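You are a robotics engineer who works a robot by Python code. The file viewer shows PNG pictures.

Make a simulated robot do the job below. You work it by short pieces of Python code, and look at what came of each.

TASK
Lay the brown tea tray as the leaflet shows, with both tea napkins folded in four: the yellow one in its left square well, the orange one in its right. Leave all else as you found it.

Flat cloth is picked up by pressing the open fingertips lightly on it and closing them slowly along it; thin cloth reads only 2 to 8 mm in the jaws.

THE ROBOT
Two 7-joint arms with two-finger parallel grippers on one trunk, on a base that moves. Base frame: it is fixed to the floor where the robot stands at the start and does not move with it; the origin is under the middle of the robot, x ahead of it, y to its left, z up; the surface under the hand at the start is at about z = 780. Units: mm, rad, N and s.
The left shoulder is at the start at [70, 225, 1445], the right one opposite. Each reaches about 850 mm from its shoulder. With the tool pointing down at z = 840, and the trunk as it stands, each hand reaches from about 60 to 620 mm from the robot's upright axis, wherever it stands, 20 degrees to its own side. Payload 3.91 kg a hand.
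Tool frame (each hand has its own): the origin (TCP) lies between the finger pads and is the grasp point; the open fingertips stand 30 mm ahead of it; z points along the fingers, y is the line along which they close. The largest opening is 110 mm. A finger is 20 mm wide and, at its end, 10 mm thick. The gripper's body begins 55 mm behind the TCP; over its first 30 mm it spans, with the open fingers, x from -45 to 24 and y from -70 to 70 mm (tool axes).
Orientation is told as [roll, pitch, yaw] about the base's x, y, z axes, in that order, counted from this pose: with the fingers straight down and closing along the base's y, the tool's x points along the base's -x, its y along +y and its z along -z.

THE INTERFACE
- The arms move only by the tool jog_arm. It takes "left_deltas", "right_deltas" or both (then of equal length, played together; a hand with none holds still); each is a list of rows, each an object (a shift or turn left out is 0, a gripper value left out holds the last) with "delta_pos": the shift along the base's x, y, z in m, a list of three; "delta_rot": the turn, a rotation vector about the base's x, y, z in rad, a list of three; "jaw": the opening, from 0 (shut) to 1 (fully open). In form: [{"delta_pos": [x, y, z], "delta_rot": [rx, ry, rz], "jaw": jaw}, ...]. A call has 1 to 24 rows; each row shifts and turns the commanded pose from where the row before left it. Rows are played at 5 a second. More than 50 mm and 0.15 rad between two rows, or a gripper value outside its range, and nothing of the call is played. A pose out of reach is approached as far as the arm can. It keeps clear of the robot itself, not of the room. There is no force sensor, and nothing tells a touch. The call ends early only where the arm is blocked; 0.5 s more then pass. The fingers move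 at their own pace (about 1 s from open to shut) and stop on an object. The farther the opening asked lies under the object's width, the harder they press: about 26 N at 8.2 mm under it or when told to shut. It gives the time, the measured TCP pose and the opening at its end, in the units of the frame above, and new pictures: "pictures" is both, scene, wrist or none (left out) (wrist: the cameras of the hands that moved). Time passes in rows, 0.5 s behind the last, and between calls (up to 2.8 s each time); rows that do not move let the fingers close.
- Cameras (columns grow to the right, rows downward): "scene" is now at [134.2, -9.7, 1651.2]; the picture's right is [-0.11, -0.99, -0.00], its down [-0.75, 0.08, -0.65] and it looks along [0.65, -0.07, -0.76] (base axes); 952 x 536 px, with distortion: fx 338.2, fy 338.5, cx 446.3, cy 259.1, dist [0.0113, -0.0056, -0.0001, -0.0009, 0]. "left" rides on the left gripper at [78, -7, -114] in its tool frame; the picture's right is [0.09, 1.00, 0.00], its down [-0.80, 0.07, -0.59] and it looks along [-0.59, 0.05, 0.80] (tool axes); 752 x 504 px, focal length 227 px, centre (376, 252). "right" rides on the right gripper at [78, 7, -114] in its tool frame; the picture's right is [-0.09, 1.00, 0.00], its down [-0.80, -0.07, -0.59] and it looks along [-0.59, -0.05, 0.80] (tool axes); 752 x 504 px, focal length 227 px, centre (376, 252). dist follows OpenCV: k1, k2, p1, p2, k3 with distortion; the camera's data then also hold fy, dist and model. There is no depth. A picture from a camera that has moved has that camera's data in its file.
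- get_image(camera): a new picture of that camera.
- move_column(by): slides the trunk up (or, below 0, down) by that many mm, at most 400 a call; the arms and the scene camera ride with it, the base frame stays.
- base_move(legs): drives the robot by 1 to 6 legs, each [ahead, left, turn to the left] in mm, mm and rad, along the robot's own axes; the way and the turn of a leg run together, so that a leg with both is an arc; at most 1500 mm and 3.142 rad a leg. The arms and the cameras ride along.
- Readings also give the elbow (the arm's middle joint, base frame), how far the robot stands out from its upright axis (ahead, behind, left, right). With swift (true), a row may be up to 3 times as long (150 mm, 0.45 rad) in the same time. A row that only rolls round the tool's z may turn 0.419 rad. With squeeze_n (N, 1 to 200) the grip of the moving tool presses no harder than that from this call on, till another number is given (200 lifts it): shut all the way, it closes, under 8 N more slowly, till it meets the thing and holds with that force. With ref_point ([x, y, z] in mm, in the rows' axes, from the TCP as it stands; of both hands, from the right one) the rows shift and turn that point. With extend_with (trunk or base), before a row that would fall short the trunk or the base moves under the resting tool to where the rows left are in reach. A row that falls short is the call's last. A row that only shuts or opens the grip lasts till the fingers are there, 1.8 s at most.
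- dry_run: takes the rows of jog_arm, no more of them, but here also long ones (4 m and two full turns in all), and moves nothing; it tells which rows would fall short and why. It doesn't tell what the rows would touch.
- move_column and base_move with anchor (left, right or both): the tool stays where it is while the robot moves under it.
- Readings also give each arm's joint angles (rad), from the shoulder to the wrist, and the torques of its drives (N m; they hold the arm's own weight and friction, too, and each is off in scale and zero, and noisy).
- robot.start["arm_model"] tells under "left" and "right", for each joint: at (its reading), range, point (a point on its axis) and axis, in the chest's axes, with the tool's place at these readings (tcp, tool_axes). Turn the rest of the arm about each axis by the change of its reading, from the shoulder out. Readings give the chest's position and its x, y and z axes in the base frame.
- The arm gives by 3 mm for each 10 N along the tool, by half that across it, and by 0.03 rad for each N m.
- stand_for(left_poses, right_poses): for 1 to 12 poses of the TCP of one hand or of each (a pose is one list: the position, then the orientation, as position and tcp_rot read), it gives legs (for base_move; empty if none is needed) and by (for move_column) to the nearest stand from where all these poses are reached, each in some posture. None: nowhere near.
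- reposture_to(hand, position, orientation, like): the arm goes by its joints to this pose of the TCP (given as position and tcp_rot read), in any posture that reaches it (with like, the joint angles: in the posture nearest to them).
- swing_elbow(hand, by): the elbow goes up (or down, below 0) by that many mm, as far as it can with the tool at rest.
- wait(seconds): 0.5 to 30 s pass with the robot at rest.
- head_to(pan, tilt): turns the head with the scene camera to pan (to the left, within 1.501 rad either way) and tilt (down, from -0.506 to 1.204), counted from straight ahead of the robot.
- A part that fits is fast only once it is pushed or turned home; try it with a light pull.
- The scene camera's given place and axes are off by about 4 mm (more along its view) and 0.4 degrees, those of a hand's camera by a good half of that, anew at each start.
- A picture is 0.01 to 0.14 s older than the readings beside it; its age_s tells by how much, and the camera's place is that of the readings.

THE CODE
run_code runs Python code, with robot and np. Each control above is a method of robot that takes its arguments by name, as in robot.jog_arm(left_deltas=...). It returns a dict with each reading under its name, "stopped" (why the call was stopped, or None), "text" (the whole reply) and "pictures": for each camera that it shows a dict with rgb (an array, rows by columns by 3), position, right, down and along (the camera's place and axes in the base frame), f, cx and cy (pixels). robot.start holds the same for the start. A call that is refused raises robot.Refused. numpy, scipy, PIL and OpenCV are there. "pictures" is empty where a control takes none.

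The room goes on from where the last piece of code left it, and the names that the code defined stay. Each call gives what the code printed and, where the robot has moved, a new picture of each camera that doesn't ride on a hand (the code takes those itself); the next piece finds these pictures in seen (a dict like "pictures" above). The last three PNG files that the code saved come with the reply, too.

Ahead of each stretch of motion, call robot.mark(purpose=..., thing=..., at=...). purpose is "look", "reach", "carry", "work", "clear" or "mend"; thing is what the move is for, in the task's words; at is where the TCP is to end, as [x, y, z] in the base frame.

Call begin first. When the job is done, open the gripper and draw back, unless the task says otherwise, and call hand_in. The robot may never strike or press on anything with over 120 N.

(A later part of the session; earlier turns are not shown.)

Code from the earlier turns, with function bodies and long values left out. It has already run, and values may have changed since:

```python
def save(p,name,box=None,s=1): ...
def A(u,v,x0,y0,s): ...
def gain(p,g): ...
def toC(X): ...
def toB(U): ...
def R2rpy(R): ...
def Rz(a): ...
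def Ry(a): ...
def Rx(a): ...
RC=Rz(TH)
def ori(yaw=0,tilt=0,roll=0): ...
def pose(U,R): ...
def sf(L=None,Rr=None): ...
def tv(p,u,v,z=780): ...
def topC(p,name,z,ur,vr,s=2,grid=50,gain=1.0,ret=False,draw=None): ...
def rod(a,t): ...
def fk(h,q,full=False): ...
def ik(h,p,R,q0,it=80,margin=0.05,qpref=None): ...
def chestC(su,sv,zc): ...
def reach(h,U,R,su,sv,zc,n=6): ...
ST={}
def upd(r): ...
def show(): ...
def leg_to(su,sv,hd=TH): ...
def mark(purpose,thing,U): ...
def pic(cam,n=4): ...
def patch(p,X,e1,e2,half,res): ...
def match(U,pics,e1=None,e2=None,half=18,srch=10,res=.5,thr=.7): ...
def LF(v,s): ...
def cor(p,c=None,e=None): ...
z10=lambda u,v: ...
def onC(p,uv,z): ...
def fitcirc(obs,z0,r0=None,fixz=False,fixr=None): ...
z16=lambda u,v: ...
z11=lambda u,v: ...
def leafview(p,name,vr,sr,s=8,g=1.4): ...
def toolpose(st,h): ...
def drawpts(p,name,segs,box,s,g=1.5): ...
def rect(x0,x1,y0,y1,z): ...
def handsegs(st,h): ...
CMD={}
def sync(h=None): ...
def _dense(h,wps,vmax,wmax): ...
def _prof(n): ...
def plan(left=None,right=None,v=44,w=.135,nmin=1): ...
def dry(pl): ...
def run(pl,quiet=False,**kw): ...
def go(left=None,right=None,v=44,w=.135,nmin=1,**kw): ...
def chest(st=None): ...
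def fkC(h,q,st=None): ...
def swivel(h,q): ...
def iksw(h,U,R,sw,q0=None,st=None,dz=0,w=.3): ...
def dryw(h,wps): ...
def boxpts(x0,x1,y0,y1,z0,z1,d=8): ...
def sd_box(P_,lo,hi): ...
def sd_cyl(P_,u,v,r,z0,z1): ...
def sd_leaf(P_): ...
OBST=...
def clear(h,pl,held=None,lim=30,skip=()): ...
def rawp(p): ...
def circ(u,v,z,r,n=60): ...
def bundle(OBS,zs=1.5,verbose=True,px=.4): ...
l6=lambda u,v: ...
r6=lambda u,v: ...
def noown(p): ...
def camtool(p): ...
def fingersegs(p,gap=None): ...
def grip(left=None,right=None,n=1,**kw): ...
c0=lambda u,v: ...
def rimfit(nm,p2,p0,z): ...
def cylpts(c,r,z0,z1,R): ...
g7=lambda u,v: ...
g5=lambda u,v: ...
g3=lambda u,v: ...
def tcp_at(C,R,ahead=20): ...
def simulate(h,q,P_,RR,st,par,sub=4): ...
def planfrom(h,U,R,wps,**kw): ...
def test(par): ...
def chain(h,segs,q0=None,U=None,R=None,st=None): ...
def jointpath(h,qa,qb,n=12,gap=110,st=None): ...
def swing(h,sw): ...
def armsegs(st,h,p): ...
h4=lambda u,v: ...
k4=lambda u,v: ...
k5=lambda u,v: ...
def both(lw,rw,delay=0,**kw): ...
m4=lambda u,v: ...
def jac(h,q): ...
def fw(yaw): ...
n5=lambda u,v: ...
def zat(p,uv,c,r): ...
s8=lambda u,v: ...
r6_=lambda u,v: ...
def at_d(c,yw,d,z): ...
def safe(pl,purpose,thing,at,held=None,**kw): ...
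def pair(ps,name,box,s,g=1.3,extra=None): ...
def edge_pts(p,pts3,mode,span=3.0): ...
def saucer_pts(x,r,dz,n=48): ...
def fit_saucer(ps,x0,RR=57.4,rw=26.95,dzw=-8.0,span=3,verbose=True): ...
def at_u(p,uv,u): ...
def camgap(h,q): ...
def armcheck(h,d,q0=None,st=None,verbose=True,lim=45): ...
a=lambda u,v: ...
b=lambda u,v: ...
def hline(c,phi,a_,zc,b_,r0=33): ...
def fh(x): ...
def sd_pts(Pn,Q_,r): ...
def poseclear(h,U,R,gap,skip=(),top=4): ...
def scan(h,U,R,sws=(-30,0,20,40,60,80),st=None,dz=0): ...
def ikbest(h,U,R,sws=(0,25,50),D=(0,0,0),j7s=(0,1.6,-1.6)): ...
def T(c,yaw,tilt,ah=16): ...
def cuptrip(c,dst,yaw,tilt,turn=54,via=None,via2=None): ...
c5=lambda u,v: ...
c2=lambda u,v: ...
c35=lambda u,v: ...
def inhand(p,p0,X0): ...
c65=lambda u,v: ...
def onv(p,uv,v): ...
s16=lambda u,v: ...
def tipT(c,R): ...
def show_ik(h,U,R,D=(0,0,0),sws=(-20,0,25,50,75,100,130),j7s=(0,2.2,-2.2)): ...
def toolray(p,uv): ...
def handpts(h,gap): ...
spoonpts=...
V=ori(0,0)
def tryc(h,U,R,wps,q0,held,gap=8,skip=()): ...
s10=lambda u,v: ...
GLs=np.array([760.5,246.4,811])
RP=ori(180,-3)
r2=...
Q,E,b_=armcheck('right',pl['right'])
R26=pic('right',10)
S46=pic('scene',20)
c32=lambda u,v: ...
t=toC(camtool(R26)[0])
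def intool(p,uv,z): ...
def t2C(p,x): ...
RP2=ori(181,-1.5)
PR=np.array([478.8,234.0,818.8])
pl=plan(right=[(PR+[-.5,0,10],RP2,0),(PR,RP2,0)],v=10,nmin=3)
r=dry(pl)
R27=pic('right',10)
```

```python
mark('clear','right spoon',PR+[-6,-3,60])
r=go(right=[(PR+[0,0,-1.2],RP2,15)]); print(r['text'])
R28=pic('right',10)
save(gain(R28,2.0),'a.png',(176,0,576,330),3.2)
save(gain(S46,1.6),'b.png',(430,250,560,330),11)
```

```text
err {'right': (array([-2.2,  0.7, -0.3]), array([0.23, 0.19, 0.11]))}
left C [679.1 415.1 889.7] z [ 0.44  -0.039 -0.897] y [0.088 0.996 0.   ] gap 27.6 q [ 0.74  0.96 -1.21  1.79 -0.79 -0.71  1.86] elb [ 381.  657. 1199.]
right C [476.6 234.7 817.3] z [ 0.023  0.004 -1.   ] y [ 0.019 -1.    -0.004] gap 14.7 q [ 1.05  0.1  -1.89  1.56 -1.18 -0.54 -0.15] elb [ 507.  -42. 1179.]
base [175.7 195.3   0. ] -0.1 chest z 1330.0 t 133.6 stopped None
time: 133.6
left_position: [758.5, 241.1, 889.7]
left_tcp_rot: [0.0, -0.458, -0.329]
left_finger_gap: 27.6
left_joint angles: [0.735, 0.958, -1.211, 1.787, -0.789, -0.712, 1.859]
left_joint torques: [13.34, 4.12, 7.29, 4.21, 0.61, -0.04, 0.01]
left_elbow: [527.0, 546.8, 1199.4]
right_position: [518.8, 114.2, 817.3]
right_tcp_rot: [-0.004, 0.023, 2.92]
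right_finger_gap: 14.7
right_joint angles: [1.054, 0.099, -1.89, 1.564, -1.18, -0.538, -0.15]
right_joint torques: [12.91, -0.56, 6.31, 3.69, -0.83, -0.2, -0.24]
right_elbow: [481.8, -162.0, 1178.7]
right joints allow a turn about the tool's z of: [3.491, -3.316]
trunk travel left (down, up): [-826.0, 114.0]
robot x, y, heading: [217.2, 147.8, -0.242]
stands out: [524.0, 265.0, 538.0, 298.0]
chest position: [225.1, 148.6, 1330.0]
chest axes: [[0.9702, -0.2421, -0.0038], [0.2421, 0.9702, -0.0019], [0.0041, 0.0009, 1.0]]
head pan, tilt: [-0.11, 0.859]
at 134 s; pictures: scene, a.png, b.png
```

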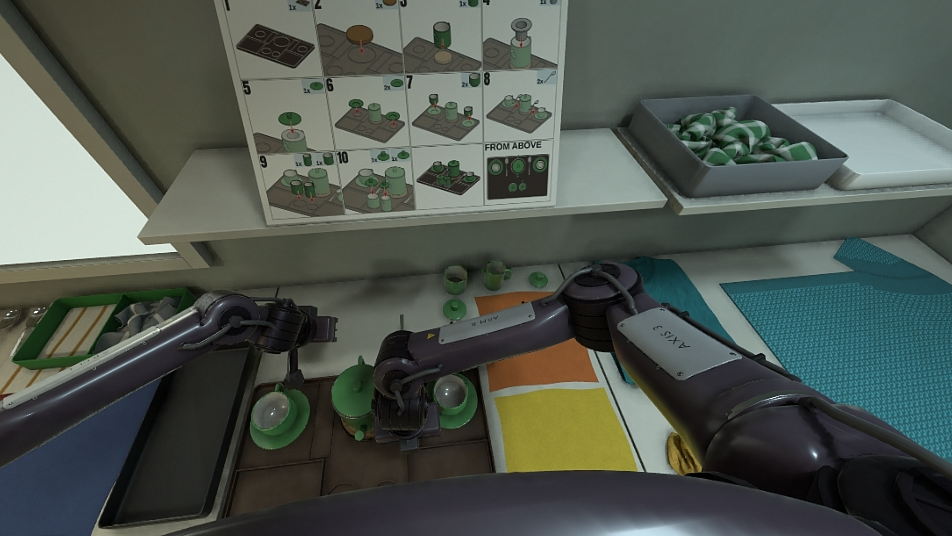

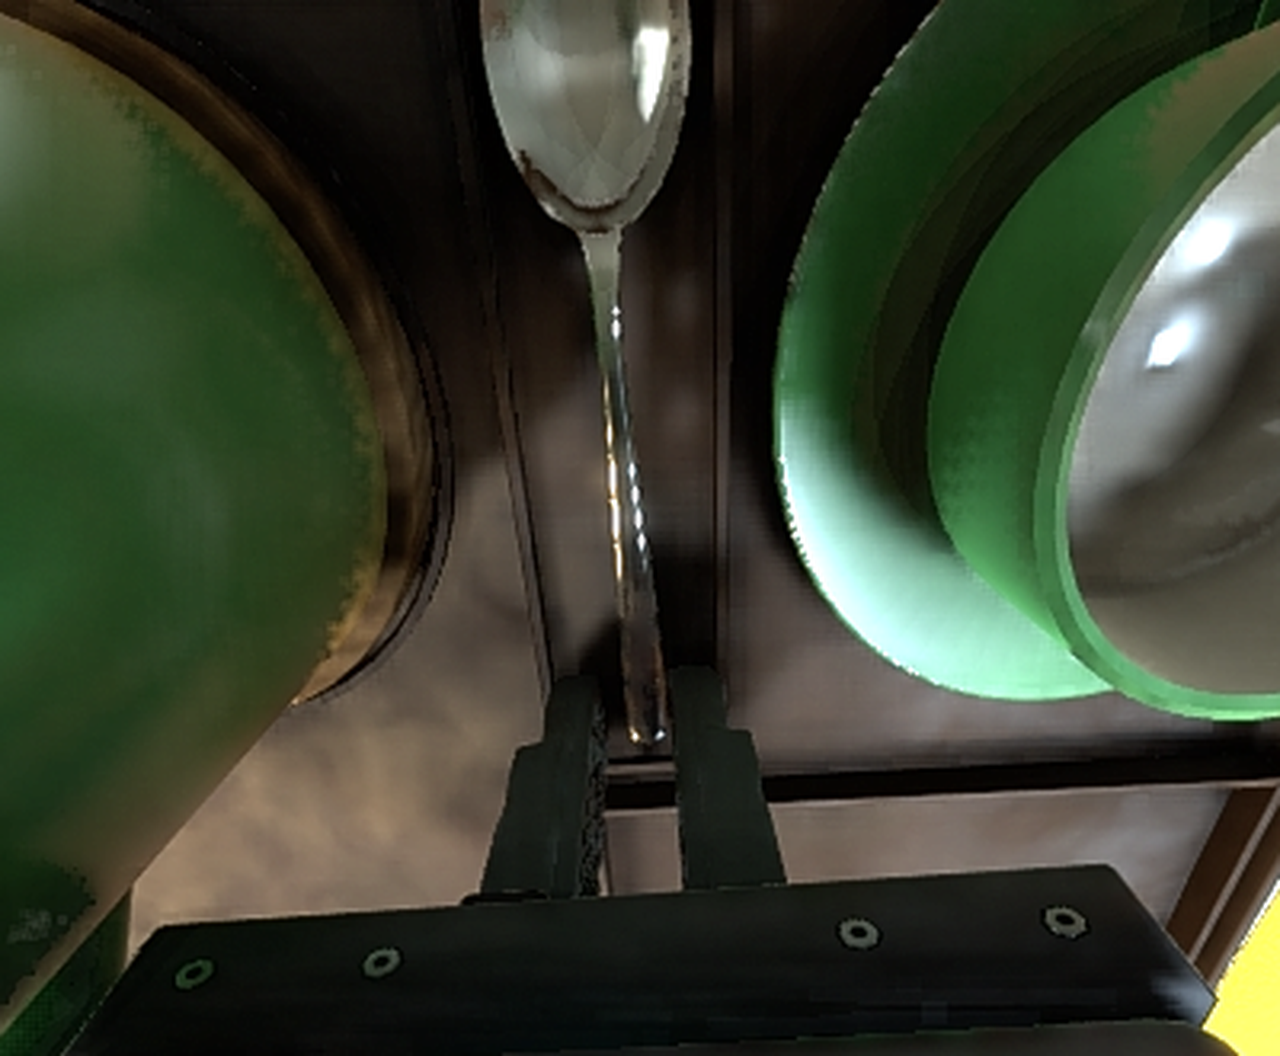

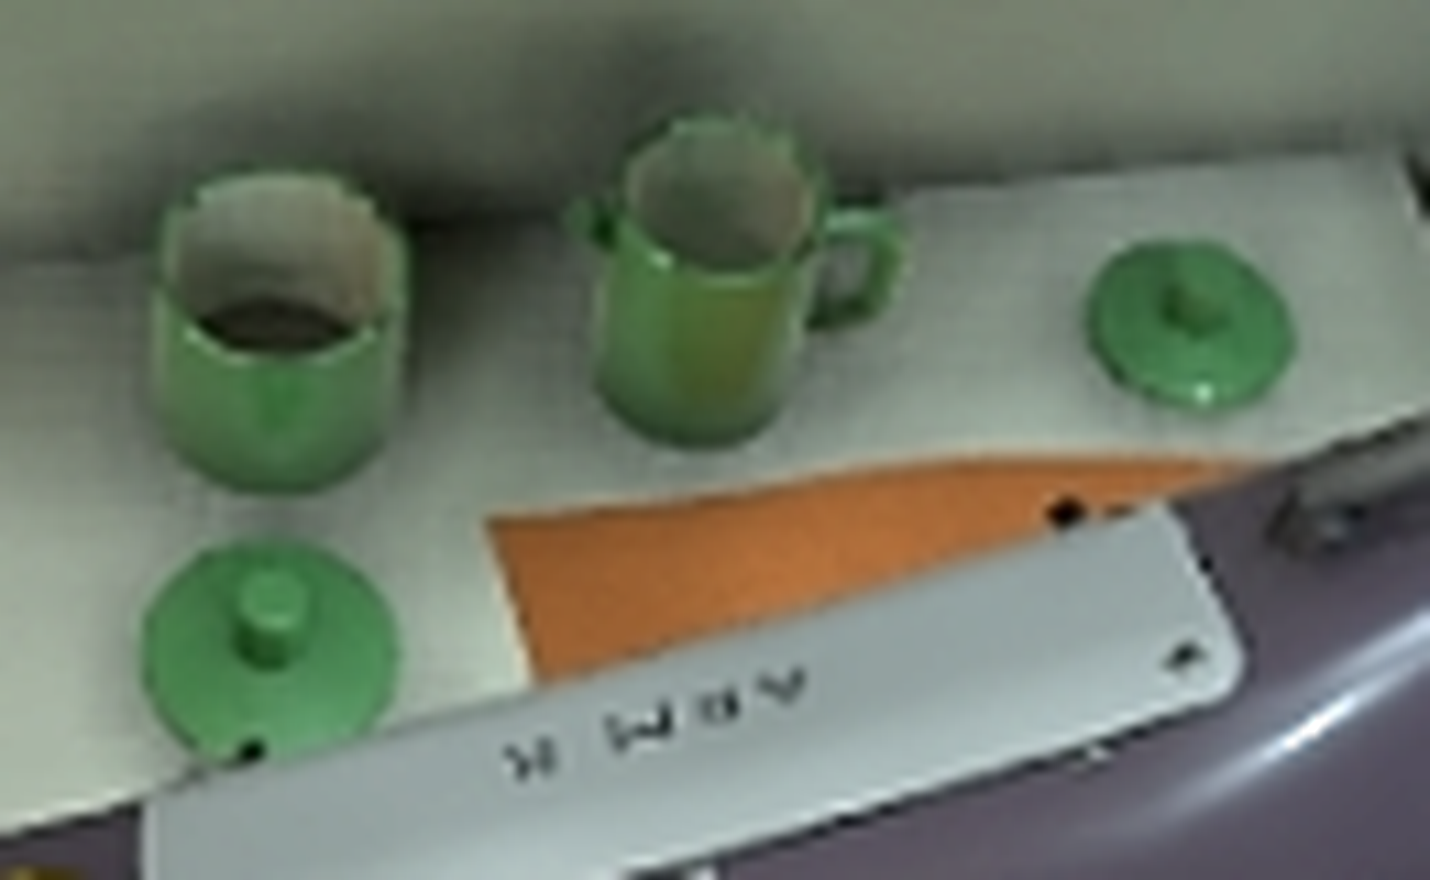

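```python
s11=lambda u,v:A(u,v,430,250,11)
rimS_S=[s11(*x) for x in [(152,275),(285,165),(412,258),(280,368),(190,335),(375,325)]]
rimC_S=[s11(*x) for x in [(612,205),(715,112),(828,195),(725,288),(655,265),(800,250)]]
print('sugar',fitcirc([(S46,rimS_S)],839,fixz=True),'cream',fitcirc([(S46,rimC_S)],855,fixz=True))
print('lidS',fitcirc([(S46,[s11(*x) for x in [(141,660),(265,540),(402,652),(175,578),(365,575),(170,730)]])],790,fixz=True),'lidC',fitcirc([(S46,[s11(*x) for x in [(1085,318),(1180,238),(1297,335),(1200,412),(1120,385),(1260,270)]])],790,fixz=True))
print('handle',onC(S46,np.array([s11(*x) for x in [(835,222),(885,225),(900,250)]]),842).round(1),'spout',onC(S46,s11(578,215),848).round(1))
print([ (k,OBST[k](np.array([[840,97,900.],[837,-7,900],[766,109,900]]))) for k in ('sugar','cream','lidS')])
SUG=np.array([840,97,822.]); RGS=np.array([384,361.5,828.])
for yaw,tilt,yp in [(10,35,55),(10,25,55),(20,30,65)]:
    print('==',yaw,tilt,yp)
    Rs=ori(yaw,tilt); Gs=tcp_at(SUG,Rs,16); PREs=Gs-(RC.T@Rs)[:,2]*70; Rp=ori(yp,tilt); Ps=tcp_at(RGS,Rp,16)
    w1=[(PR+[-6,-3,60],ori(178,-4),20),([520,170,915],ori(20,15,115),40),([640,90,915],ori(20,tilt,45),70),(PREs,Rs,78)]
    w2=[(Gs+[-8,0,35],Rs,0),([700,60,900],ori(yaw+5,tilt),0),([520,90,915],ori(yaw+20,tilt),0),([400,220,900],ori(yp-10,tilt),0),(Ps+[0,0,25],Rp,0)]
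    pl=plan(right=w1); clear('right',pl,lim=22)
    q=chain('right',[w1,[(Gs,Rs,78)]]); q=tryc('right',Gs,Rs,w2,q,cylpts(SUG-Gs,30,780-Gs[2],839-Gs[2],Rs),60,skip=('sugar',)); chain('right',[[(Ps,Rp,0)]],q,Ps+[0,0,25],Rp)
```

```text
sugar (array([841.8,  98.6, 839. ,  30.5]), 0.77) cream (array([837.4,  -4.6, 855. ,  26. ]), 0.9)
lidS (array([765.1, 109.7, 790. ,  31. ]), 0.36) lidC (array([ 834.5, -132.4,  790. ,   27.2]), 0.55)
handle [[836.8 -34.7 842. ]
 [834.6 -46.4 842. ]
 [826.7 -48.1 842. ]] spout [841.2  27.5 848. ]
[('sugar', array([60.        , 95.30164944, 74.9800003 ])), ('cream', array([ 90.0874601 ,  45.        , 118.85204595])), ('lidS', array([102.00124655, 139.92700282,  92.        ]))]
== 10 35 55
right clearances [(('finger', 'tray'), (3.3, 0.0)), (('body', 'pot'), (5.6, 0.0)), (('finger', 'counter'), (7.3, 0.0))]
right maxerr 0.0 margins [1.74 0.5  0.68 0.46 0.11 1.22 1.33] maxstep 0.17 swivel [89, 89, 91, 92, 90, 90, 88, 85, 81] end [ 0.92  0.55 -1.35  1.37 -0.6  -0.68  1.67] [(('fore', 'shelf'), (29, 26)), (('j5', 'shelf'), (30, 25))]
   camgap [54, 54, 53, 53, 52, 52, 52, 51, 51, 51, 50, 49, 49, 49, 50, 51, 52, 54, 56, 62, 67, 72, 77, 82, 85, 87, 88]
right maxerr 0.0 margins [2.04 0.76 1.15 0.96 0.87 1.32 1.33] maxstep 0.21 swivel [79, 80, 81] end [ 0.92  0.36 -1.41  0.99 -0.45 -0.53  1.55] [(('fore', 'shelf'), (29, 0)), (('j5', 'shelf'), (30, 0))]
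   camgap [88, 88, 88]
right clearances [(('held', 'counter'), (0.0, 0.0)), (('held', 'lidS'), (6.3, 1.6)), (('held', 'cup1'), (9.8, 10.6))]
right maxerr 0.0 margins [1.58 0.67 0.59 0.2  0.89 0.9  1.34] maxstep 0.22 swivel [81, 80, 81, 82, 81, 73, 54, 42, 35, 32] end [ 0.43  0.27 -1.8   1.85  0.25 -1.08  0.67] [(('fore', 'shelf'), (36, 2)), (('j5', 'shelf'), (36, 3))]
   camgap [88, 88, 88, 88, 88, 87, 85, 82, 76, 68, 58, 47, 37, 30, 27, 26, 26, 27, 28]
right maxerr 0.0 margins [1.57 0.66 0.75 0.66 1.2  0.92 2.32] maxstep 0.08 swivel [32, 32] end [ 0.42  0.26 -1.82  1.78  0.26 -1.02  0.68] []
   camgap [28, 32]
== 10 25 55
right clearances [(('finger', 'tray'), (3.3, 0.0)), (('body', 'pot'), (5.6, 0.0)), (('finger', 'counter'), (7.3, 0.0))]
right maxerr 0.0 margins [1.74 0.5  0.68 0.5  0.11 1.3  1.2 ] maxstep 0.17 swivel [89, 89, 91, 92, 91, 91, 89, 87, 84] end [ 1.05  0.43 -1.35  1.17 -0.89 -0.57  1.8 ] [(('fore', 'shelf'), (-15, 25)), (('j5', 'shelf'), (-11, 23)), (('fore', 'leaflet'), (2, 25))]
   camgap [54, 54, 53, 53, 52, 52, 52, 51, 51, 52, 52, 53, 55, 57, 59, 61, 65, 68, 72, 77, 81, 85, 88, 90, 91, 92, 92]
right maxerr 0.0 margins [1.92 0.65 1.15 0.75 0.57 1.43 1.2 ] maxstep 0.21 swivel [83, 85, 88] end [ 1.02  0.24 -1.41  0.79 -0.71 -0.44  1.63] [(('fore', 'shelf'), (-14, 0)), (('j5', 'shelf'), (-5, 0)), (('fore', 'leaflet'), (3, 0))]
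   camgap [92, 91, 91]
right clearances [(('held', 'counter'), (0.0, 0.0)), (('held', 'lidS'), (6.2, 1.6)), (('held', 'cup1'), (8.7, 10.6))]
right maxerr 0.0 margins [1.74 0.53 0.87 0.22 0.58 0.79 1.13] maxstep 0.26 swivel [88, 85, 84, 84, 82, 75, 60, 47, 44, 44] end [ 0.59  0.12 -1.69  1.78 -0.69 -1.17  1.53] [(('fore', 'shelf'), (-2, 3)), (('j5', 'shelf'), (3, 4)), (('fore', 'leaflet'), (16, 2))]
   camgap [91, 91, 91, 92, 93, 93, 93, 92, 91, 89, 85, 80, 75, 73, 71, 69, 67, 67, 67]
right maxerr 0.0 margins [1.74 0.51 0.77 0.73 0.78 0.84 1.47] maxstep 0.11 swivel [44, 49] end [ 0.64  0.11 -1.79  1.72 -0.57 -1.1   1.52] []
   camgap [67, 68]
== 20 30 65
right clearances [(('finger', 'tray'), (3.3, 0.0)), (('body', 'pot'), (5.6, 0.0)), (('finger', 'counter'), (7.3, 0.0))]
right maxerr 0.0 margins [1.74 0.5  0.68 0.48 0.11 1.27 1.4 ] maxstep 0.17 swivel [89, 89, 91, 92, 90, 90, 89, 87, 85] end [ 1.02  0.54 -1.39  1.28 -0.73 -0.49  1.6 ] [(('fore', 'shelf'), (0, 25)), (('j5', 'shelf'), (6, 23)), (('fore', 'leaflet'), (19, 25))]
   camgap [54, 54, 53, 53, 52, 52, 52, 51, 51, 51, 51, 51, 52, 53, 54, 56, 58, 61, 64, 70, 75, 80, 84, 88, 89, 90]
right maxerr 0.0 margins [1.95 0.74 1.12 0.86 0.73 1.52 1.4 ] maxstep 0.21 swivel [84, 85, 87] end [ 0.99  0.34 -1.44  0.9  -0.59 -0.36  1.46] [(('fore', 'shelf'), (0, 0)), (('j5', 'shelf'), (9, 0)), (('fore', 'leaflet'), (19, 0))]
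   camgap [90, 89, 90]
right clearances [(('held', 'counter'), (0.0, 0.0)), (('held', 'lidS'), (6.3, 1.6)), (('held', 'cup1'), (9.2, 10.6))]
right maxerr 0.0 margins [1.69 0.65 0.79 0.2  0.76 0.92 1.39] maxstep 0.24 swivel [87, 85, 85, 86, 85, 78, 61, 48, 41, 40] end [ 0.53  0.25 -1.7   1.85 -0.37 -1.06  1.05] [(('fore', 'shelf'), (12, 2)), (('j5', 'shelf'), (18, 3)), (('fore', 'leaflet'), (30, 2))]
   camgap [90, 89, 89, 89, 89, 89, 88, 86, 83, 78, 71, 62, 54, 48, 46, 45, 45, 45, 45]
right maxerr 0.0 margins [1.69 0.63 0.8  0.67 1.1  0.95 1.96] maxstep 0.09 swivel [40, 43] end [ 0.56  0.23 -1.77  1.78 -0.28 -1.    1.03] []
   camgap [45, 46]
at 134 s; pictures: none, as the robot has not moved
```

```python
mark('reach','left spoon',GLs); swing('left',32)
SUG=np.array([841,98,822.]); Rs=ori(8,38); Gs=tcp_at(SUG,Rs,16); PREs=Gs-(RC.T@Rs)[:,2]*70
U1=CMD['right'][0].copy()
w1=[(U1+[-6,-4,60],ori(176,-4),20),([520,165,915],ori(20,15,112),40),([640,85,912],ori(18,36,42),70),(PREs,Rs,78)]
l2=[([742,292,868],ori(0,6),26),(GLs+[-5,0,30],V,22)]
pl=both(l2,w1,delay=-15,w=.149,v=44); print(len(pl['left']['rows']))
for h in pl: clear(h,pl,lim=25); armcheck(h,pl[h])
def handgap(pl):
    out=[]
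    for i in range(len(pl['left']['P'])):
        W={h:np.concatenate([pl[h]['P'][i]+X_@(RC.T@pl[h]['R'][i].as_matrix()).T for X_ in handpts(h,pl[h]['j'][i]*110).values()])[::3] for h in pl}
        from scipy.spatial import cKDTree
        out.append(round(cKDTree(W['left']).query(W['right'])[0].min()))
    return out
print(handgap(pl)); r=dry(pl)
```

```text
swing -138 None swivel 34 err [-1.1 -0.2 -0.2]
left C [678.9 414.8 889.8] z [ 0.439 -0.039 -0.897] y [ 0.087  0.996 -0.001] gap 27.6 q [ 0.04  0.47 -0.2   1.78 -0.84 -1.08  1.1 ] elb [ 279.  553. 1063.]
right C [476.6 234.5 817.4] z [ 0.023  0.006 -1.   ] y [ 0.017 -1.    -0.006] gap 14.6 q [ 1.05  0.1  -1.89  1.56 -1.18 -0.54 -0.15] elb [ 505.  -45. 1177.]
base [175.7 195.3   0. ] -0.1 chest z 1329.9 t 135.4 stopped None
24
left clearances []
left maxerr 0.0 margins [1.19 0.32 2.23 0.7  0.47 0.58 1.85] maxstep 0.23 swivel [34, 34, 34, 34, 34, 34, 19, 20, 21] end [ 0.69 -0.08 -0.34  0.74 -0.76 -1.35  1.07] []
   camgap [47, 46, 46, 46, 46, 46, 46, 46, 46, 46, 46, 46, 46, 46, 46, 46, 45, 42, 39, 36, 34, 34, 33, 33, 33]
right clearances [(('finger', 'tray'), (3.3, 0.0)), (('body', 'pot'), (5.6, 0.0)), (('finger', 'counter'), (7.3, 0.0)), (('wrist', 'pot'), (23.0, 0.0)), (('finger', 'cup1'), (23.7, 12.6))]
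right maxerr 0.0 margins [1.75 0.5  0.68 0.44 0.11 1.19 1.35] maxstep 0.19 swivel [89, 89, 91, 91, 90, 89, 87, 82, 78] end [ 0.89  0.57 -1.37  1.41 -0.49 -0.74  1.65] []
   camgap [54, 54, 53, 52, 52, 52, 52, 52, 52, 51, 50, 49, 49, 49, 50, 52, 54, 56, 62, 68, 73, 78, 83, 85, 86]
[120, 122, 122, 130, 141, 149, 162, 168, 174, 186, 196, 208, 216, 229, 240, 241, 230, 205, 169, 133, 98, 66, 52, 50, 49]
24 rows; every row is in reach
at 135 s; pictures: scene
```

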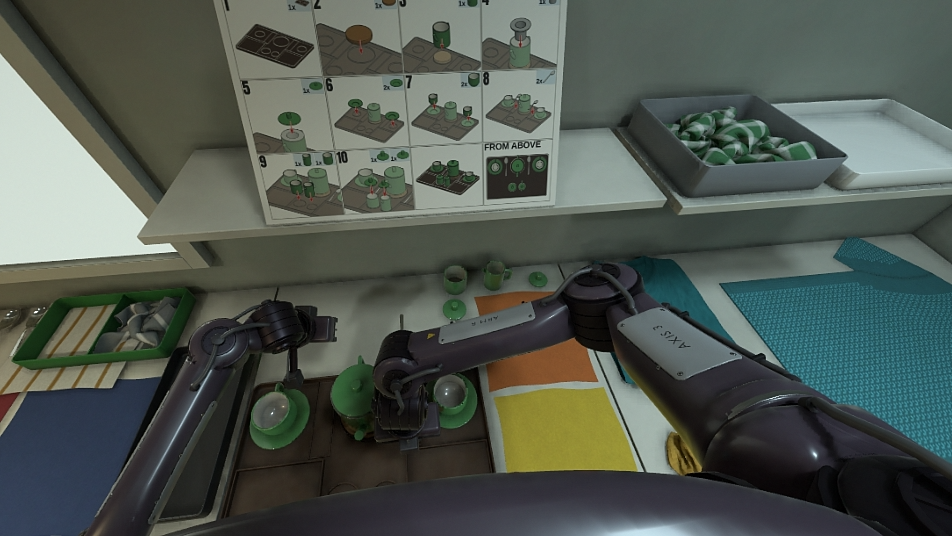

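```python
mark('reach','left spoon',GLs); run(pl)
L31=pic('left',10); R29=pic('right',10); S47=pic('scene',20)
drawpts(L31,'a.png',fingersegs(L31)+[toB(np.array([[633,247.8,789.8],[685,247.2,792.5],[720,246.9,786.6],[750,246.5,781.2],[771.9,246.3,780.8]]))],(226,0,526,320),3.2)
drawpts(R29,'b.png',fingersegs(R29)+[circ(841,98,839,30),circ(837.4,-5.5,855,26),circ(765.5,109.6,790,31)],(126,60,576,340),3.2)
topC(S47,'c.png',790,(430,650),(60,590),s=2.8,grid=20,gain=1.8)
```

```text
err {'left': (array([ 0.7,  0.3, -0.2]), array([ 0.29, -0.23, -0.12])), 'right': (array([-0.7,  0.3,  1.8]), array([-0.32,  0.02, -0.06]))}
left C [756.2 246.7 840.8] z [ 0.004  0.005 -1.   ] y [0.002 1.    0.005] gap 22.0 q [ 0.65 -0.08 -0.34  0.79 -0.77 -1.37  1.08] elb [ 443.  390. 1107.]
right C [787.8  91.  891.6] z [ 0.609  0.081 -0.789] y [-0.138  0.99  -0.006] gap 77.1 q [ 0.98  0.58 -1.48  1.44 -0.5  -0.73  1.76] elb [ 465. -178. 1185.]
base [175.7 195.3   0. ] -0.1 chest z 1330.3 t 142.1 stopped None
at 142 s; pictures: scene, a.png, b.png, c.png
```

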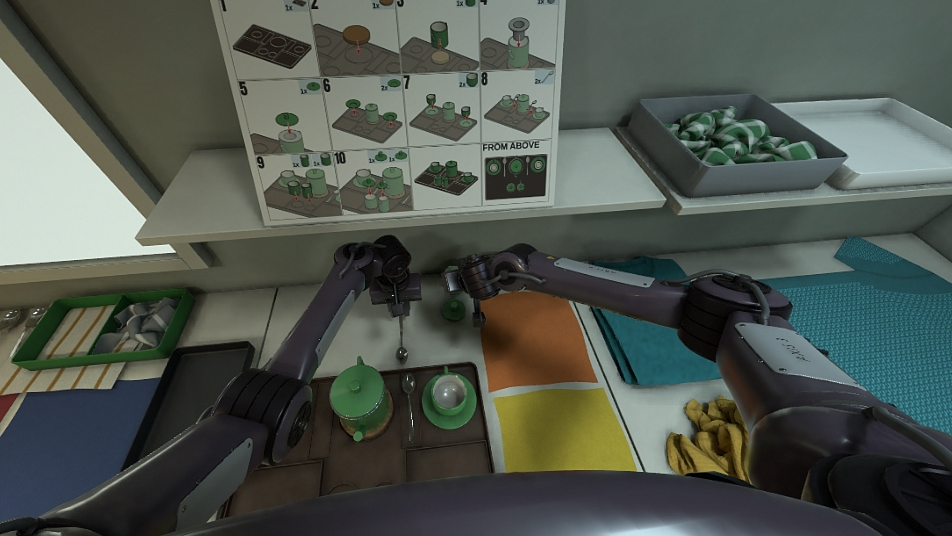

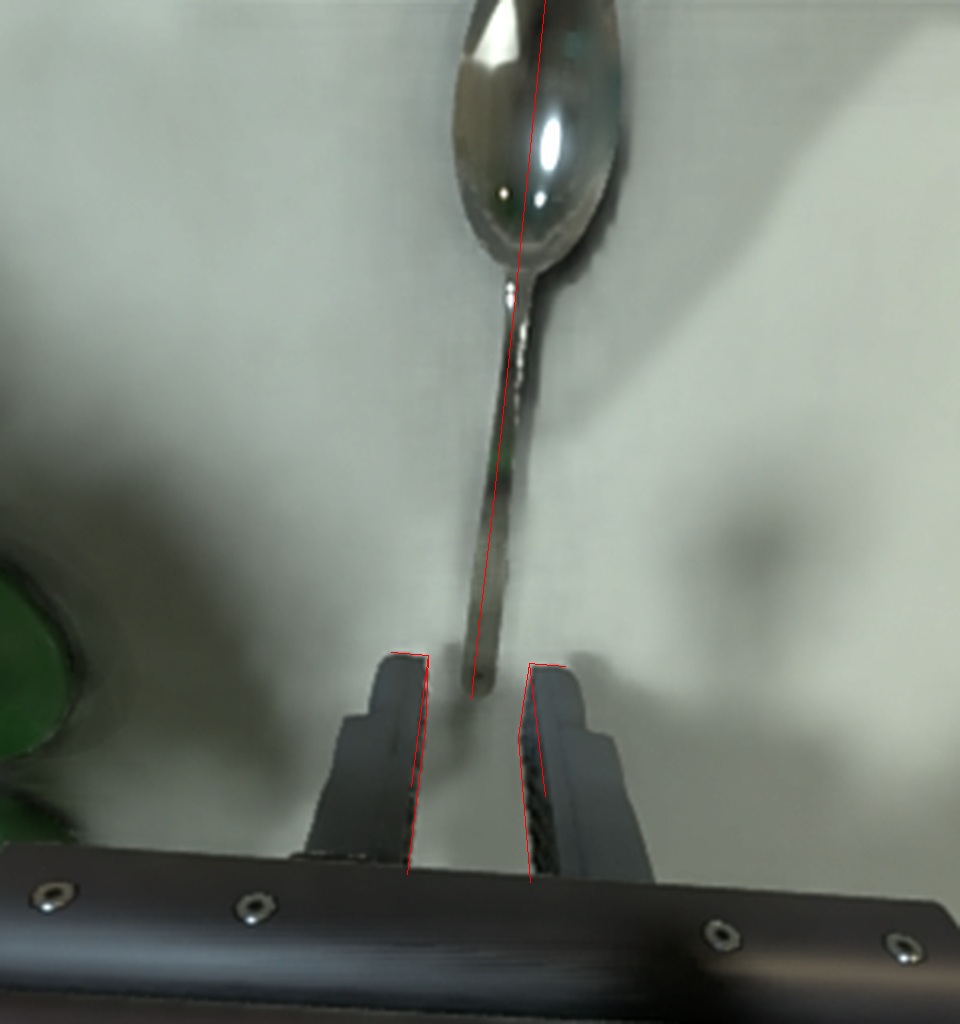

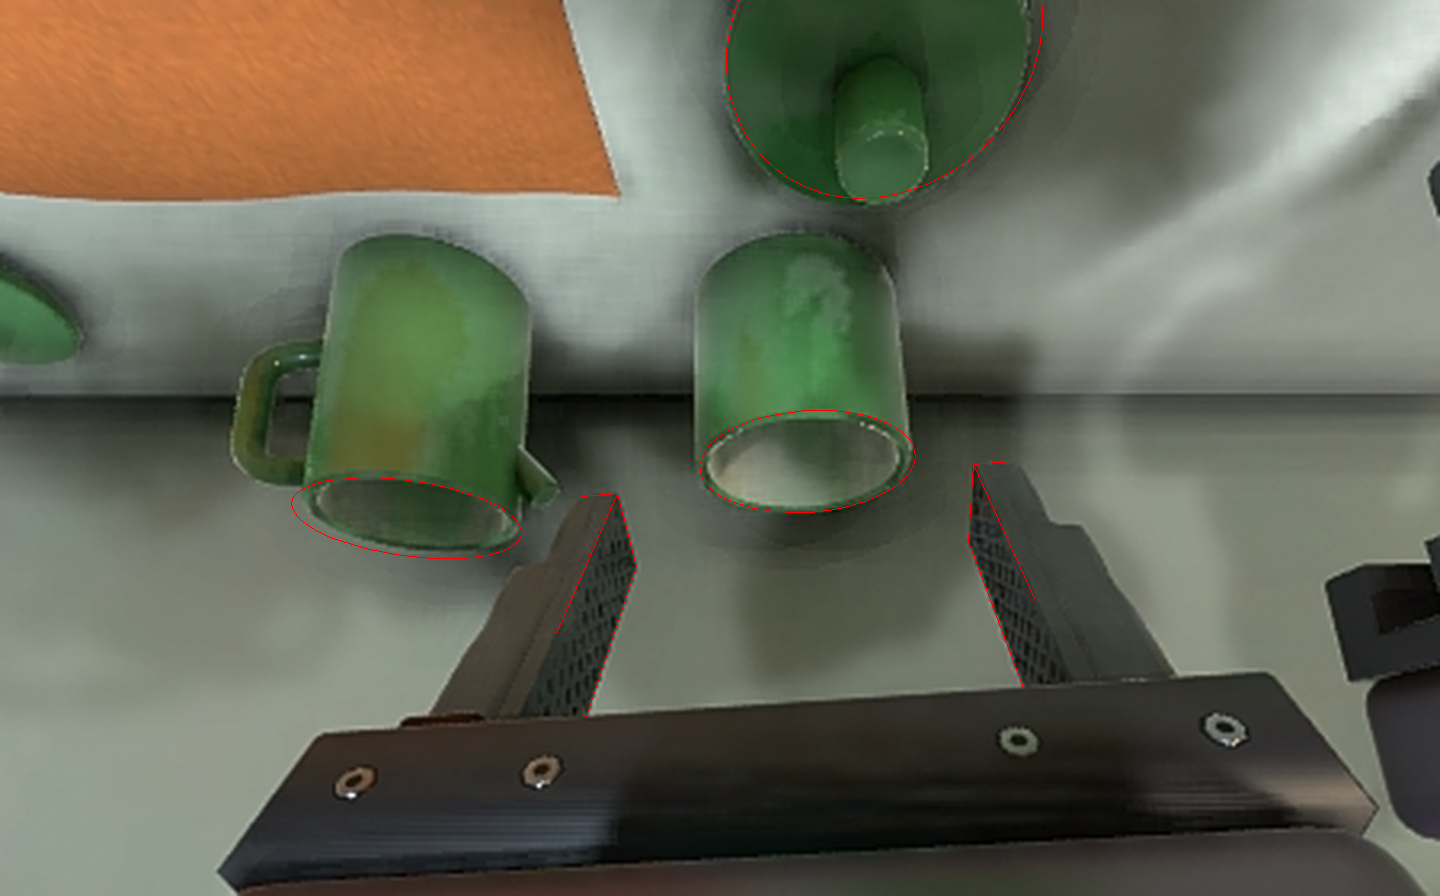

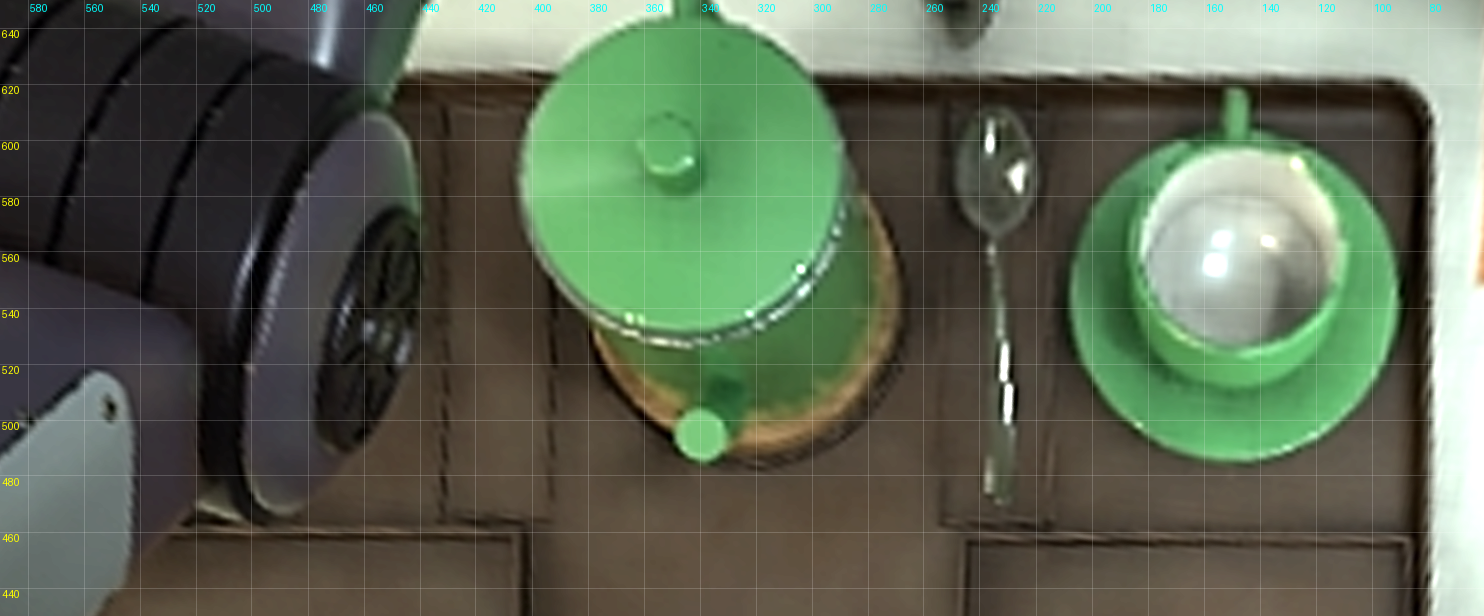

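```python
e_=onC(L31,A(478,696,226,0,3.2),781); t=toC(camtool(L31)[0]); print(e_,t,CMD['left'][0])
GLs=np.array([CMD['left'][0][0]+(e_[0]-11-t[0])*1.0,CMD['left'][0][1]+(e_[1]+.1-t[1]),808.8]); GLs[:2]=.5*(GLs[:2]+[e_[0]-11,e_[1]]); print(GLs)
pl=plan(left=[(GLs+[0,0,10],V,20),(GLs,V,20)],v=14,nmin=3); safe(pl,'reach','left spoon',GLs)
L32=pic('left',6)
drawpts(L32,'a.png',fingersegs(L32),(300,130,460,290),6)
```

```text
[770.6122765  247.84058314 781.        ] [755.96174887 245.93583383 839.20275685] [755.5 246.4 841. ]
[759.38140206 248.12266623 808.8       ]
left clearances [(('finger', 'counter'), (-1.2, 4.0))]
left maxerr 0.0 margins [1.8  0.31 2.16 0.55 0.7  0.63 1.92] maxstep 0.07 swivel [20, 22, 24, 26, 27] end [ 0.73 -0.09 -0.41  0.58 -0.65 -1.23  0.99] []
   camgap [33, 33, 33, 34, 34]
4 rows; every row is in reach
err {'left': (array([-1.1,  0.3,  1.3]), array([ 0.  ,  0.  , -0.18]))}
left C [758.3 248.5 810.1] z [ 0.  0. -1.] y [0.003 1.    0.   ] gap 19.9 q [ 0.7  -0.08 -0.4   0.64 -0.67 -1.25  1.  ] elb [ 454.  390. 1116.]
right C [787.7  91.2 891.2] z [ 0.609  0.081 -0.789] y [-0.138  0.99  -0.006] gap 77.1 q [ 0.98  0.57 -1.48  1.43 -0.5  -0.73  1.76] elb [ 464. -176. 1186.]
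base [175.7 195.3   0. ] -0.1 chest z 1331.6 t 143.5 stopped None
at 144 s; pictures: scene, a.png
```

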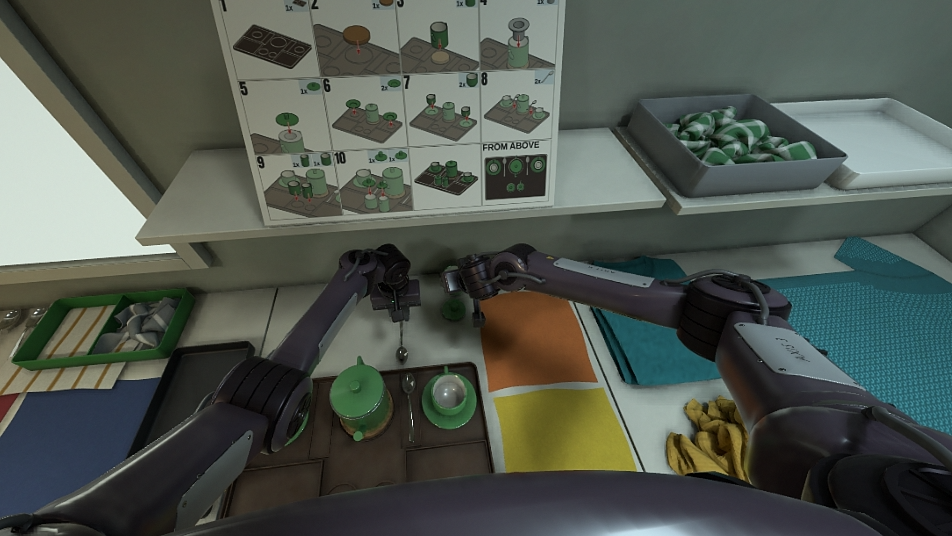

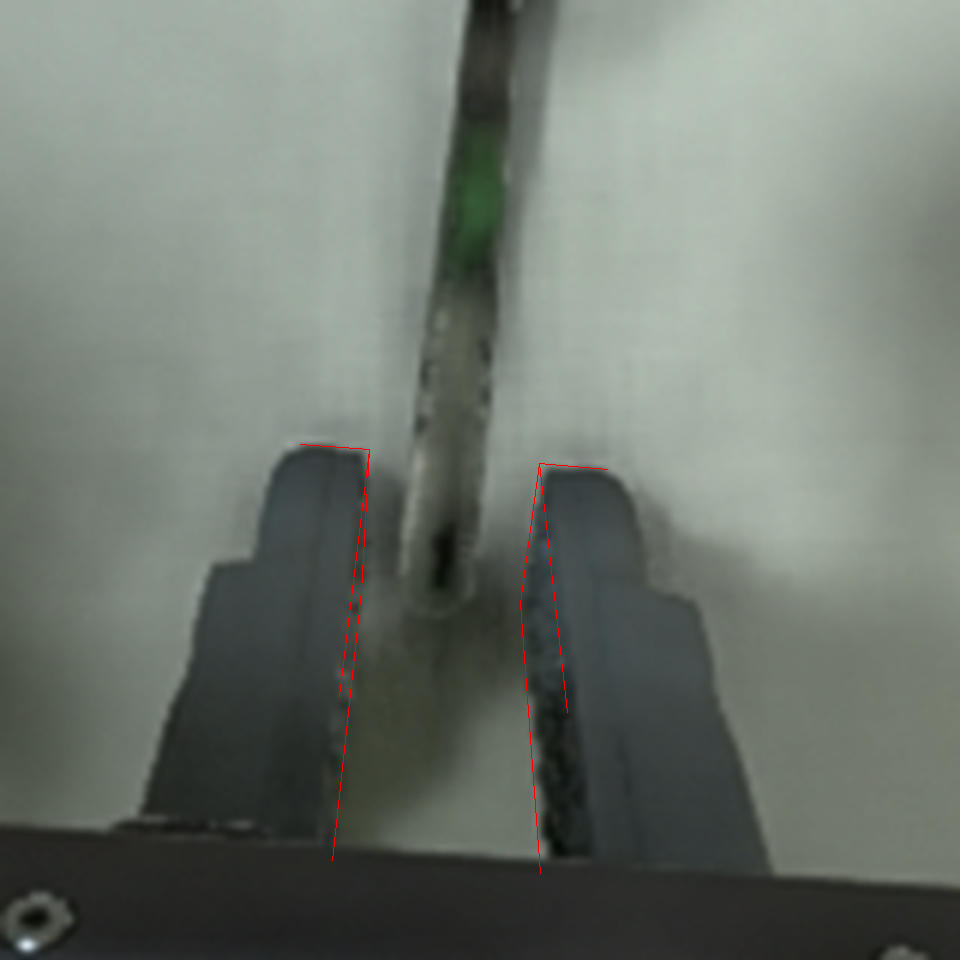

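```python
grip(left=0); show(); L33=pic('left',6)
RPl=ori(-180,-2.5); PLs=np.array([481,416.5,818.])
l3=[(GLs+[-2,0,26],ori(-5),0),([745,280,862],ori(-55,0,0),0),([700,372,885],ori(-30,20,-70),0),([596,432,910],ori(-15,24,-125),0),([500,432,898],ori(-10,13,-162),0),(PLs+[-3,1,24],RPl,0)]
pl=plan(left=l3,w=.149); print(len(pl['left']['rows']))
pl['left']['j'][:]=8/110; clear('left',pl,spoonpts); pl['left']['j'][:]=0
Q,E,b_=armcheck('left',pl['left']); r=dry(pl)
drawpts(L33,'a.png',fingersegs(L33),(300,130,460,290),5)
```

```text
gaps 8.4 77.1 None
left C [757.9 248.5 809.6] z [-0.001  0.    -1.   ] y [ 0.003  1.    -0.   ] gap 8.4 q [ 0.7  -0.08 -0.4   0.63 -0.66 -1.25  1.  ] elb [ 454.  388. 1118.]
right C [787.8  91.2 891.2] z [ 0.609  0.081 -0.789] y [-0.138  0.99  -0.006] gap 77.1 q [ 0.98  0.57 -1.48  1.43 -0.5  -0.73  1.76] elb [ 464. -176. 1186.]
base [175.7 195.3   0. ] -0.1 chest z 1331.6 t 144.3 stopped None
25
left clearances [(('held', 'counter'), (-2.2, 0.0)), (('finger', 'counter'), (-1.2, 0.0)), (('held', 'trayrim'), (7.5, 1.0)), (('body', 'pot'), (9.4, 25.0)), (('held', 'tray'), (10.5, 0.0)), (('held', 'pot'), (13.9, 4.2)), (('held', 'saucerL'), (24.0, 25.0)), (('finger', 'tray'), (27.6, 25.0))]
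left maxerr 0.0 margins [1.23 0.32 1.77 0.32 0.18 0.68 2.  ] maxstep 0.15 swivel [26, 26, 32, 36, 45, 56, 72, 79, 74] end [ 0.17  0.94 -0.79  1.99 -1.27 -0.82 -0.98] [(('fore', 'shelf'), (30, 12)), (('j5', 'shelf'), (30, 12))]
   camgap [34, 32, 29, 24, 21, 18, 16, 15, 17, 19, 23, 26, 30, 35, 38, 39, 41, 43, 44, 44, 45, 45, 46, 46, 46, 46]
25 rows; every row is in reach
at 144 s; pictures: scene, a.png
```

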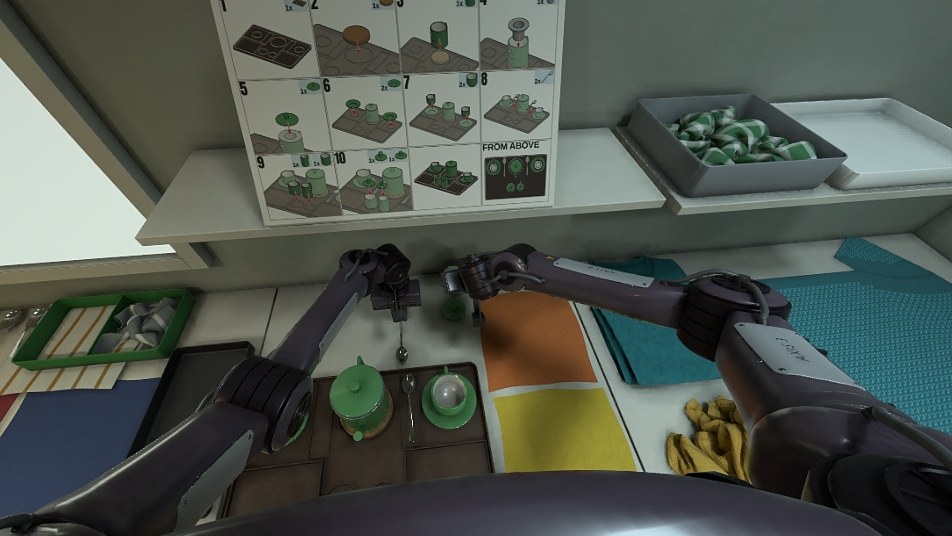

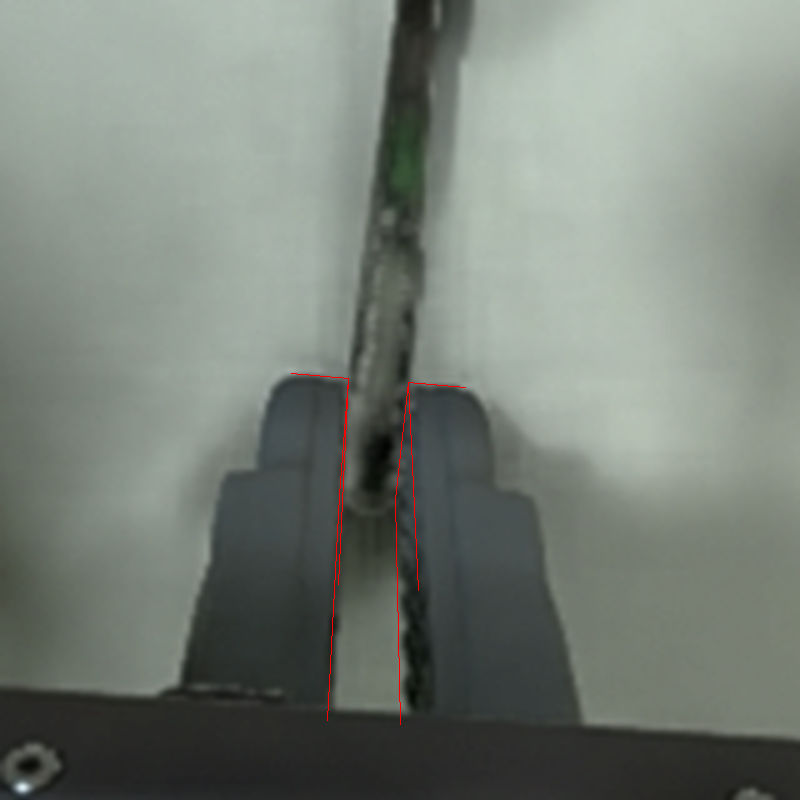

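```python
mark('carry','left spoon',PLs)
go(left=[(GLs+[-1,1,27],ori(-5),0)],v=16,quiet=True)
L34=pic('left',4)
a1=L33['rgb'][20:170,340:420].astype(float).mean(2); a2=L34['rgb'][20:170,340:420].astype(float).mean(2)
print('gap',ST['left_finger_gap'],'corr',np.corrcoef(a1.ravel(),a2.ravel())[0,1])
assert ST['left_finger_gap']>7.5 and np.corrcoef(a1.ravel(),a2.ravel())[0,1]>.6
l3=[([750,282,862],ori(-55,0,0),0),([702,372,885],ori(-30,20,-70),0),([596,432,910],ori(-15,24,-125),0),([500,432,898],ori(-10,13,-162),0),(PLs+[-3,1,24],RPl,0)]
pl=plan(left=l3,w=.149); print(len(pl['left']['rows']))
pl['left']['j'][:]=8/110; clear('left',pl,spoonpts); pl['left']['j'][:]=0
Q,E,b_=armcheck('left',pl['left']); r=dry(pl)
assert 'every row is in reach' in r['text'] and min(v[0] for v in b_.values())>18
run(pl); L35=pic('left',10)
save(gain(L35,1.8),'a.png',(176,0,576,330),3.2)
```

```text
gap 8.3 corr 0.8148120135176563
25
left clearances [(('body', 'pot'), (9.4, 25.0)), (('held', 'trayrim'), (14.9, 0.0)), (('held', 'pot'), (17.6, 3.6)), (('held', 'saucerL'), (24.0, 25.0)), (('held', 'counter'), (24.8, 0.0)), (('finger', 'counter'), (25.8, 0.0)), (('held', 'tray'), (26.4, 25.0)), (('finger', 'tray'), (27.6, 25.0))]
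left maxerr 0.0 margins [1.24 0.33 1.77 0.32 0.19 0.67 1.99] maxstep 0.15 swivel [22, 28, 34, 38, 47, 58, 73, 79, 74] end [ 0.17  0.95 -0.8   1.99 -1.26 -0.82 -0.98] [(('fore', 'shelf'), (29, 12)), (('j5', 'shelf'), (29, 12))]
   camgap [30, 29, 26, 22, 19, 17, 16, 16, 19, 21, 24, 28, 32, 37, 39, 40, 41, 43, 44, 45, 45, 46, 46, 46, 46, 46]
25 rows; every row is in reach
err {'left': (array([-0.6,  0.8, -2.2]), array([-0.23,  0.32,  0.01]))}
left C [477.4 418.3 839.8] z [ 0.038 -0.004 -0.999] y [ 0.    -1.     0.004] gap 8.3 q [ 0.16  0.95 -0.79  2.   -1.26 -0.81 -0.98] elb [ 294.  657. 1152.]
right C [787.7  91.5 890.7] z [ 0.61   0.08  -0.789] y [-0.137  0.99  -0.006] gap 77.1 q [ 0.98  0.57 -1.48  1.43 -0.5  -0.73  1.76] elb [ 468. -176. 1186.]
base [175.7 195.3   0. ] -0.1 chest z 1331.0 t 152.0 stopped None
at 152 s; pictures: scene, a.png
```

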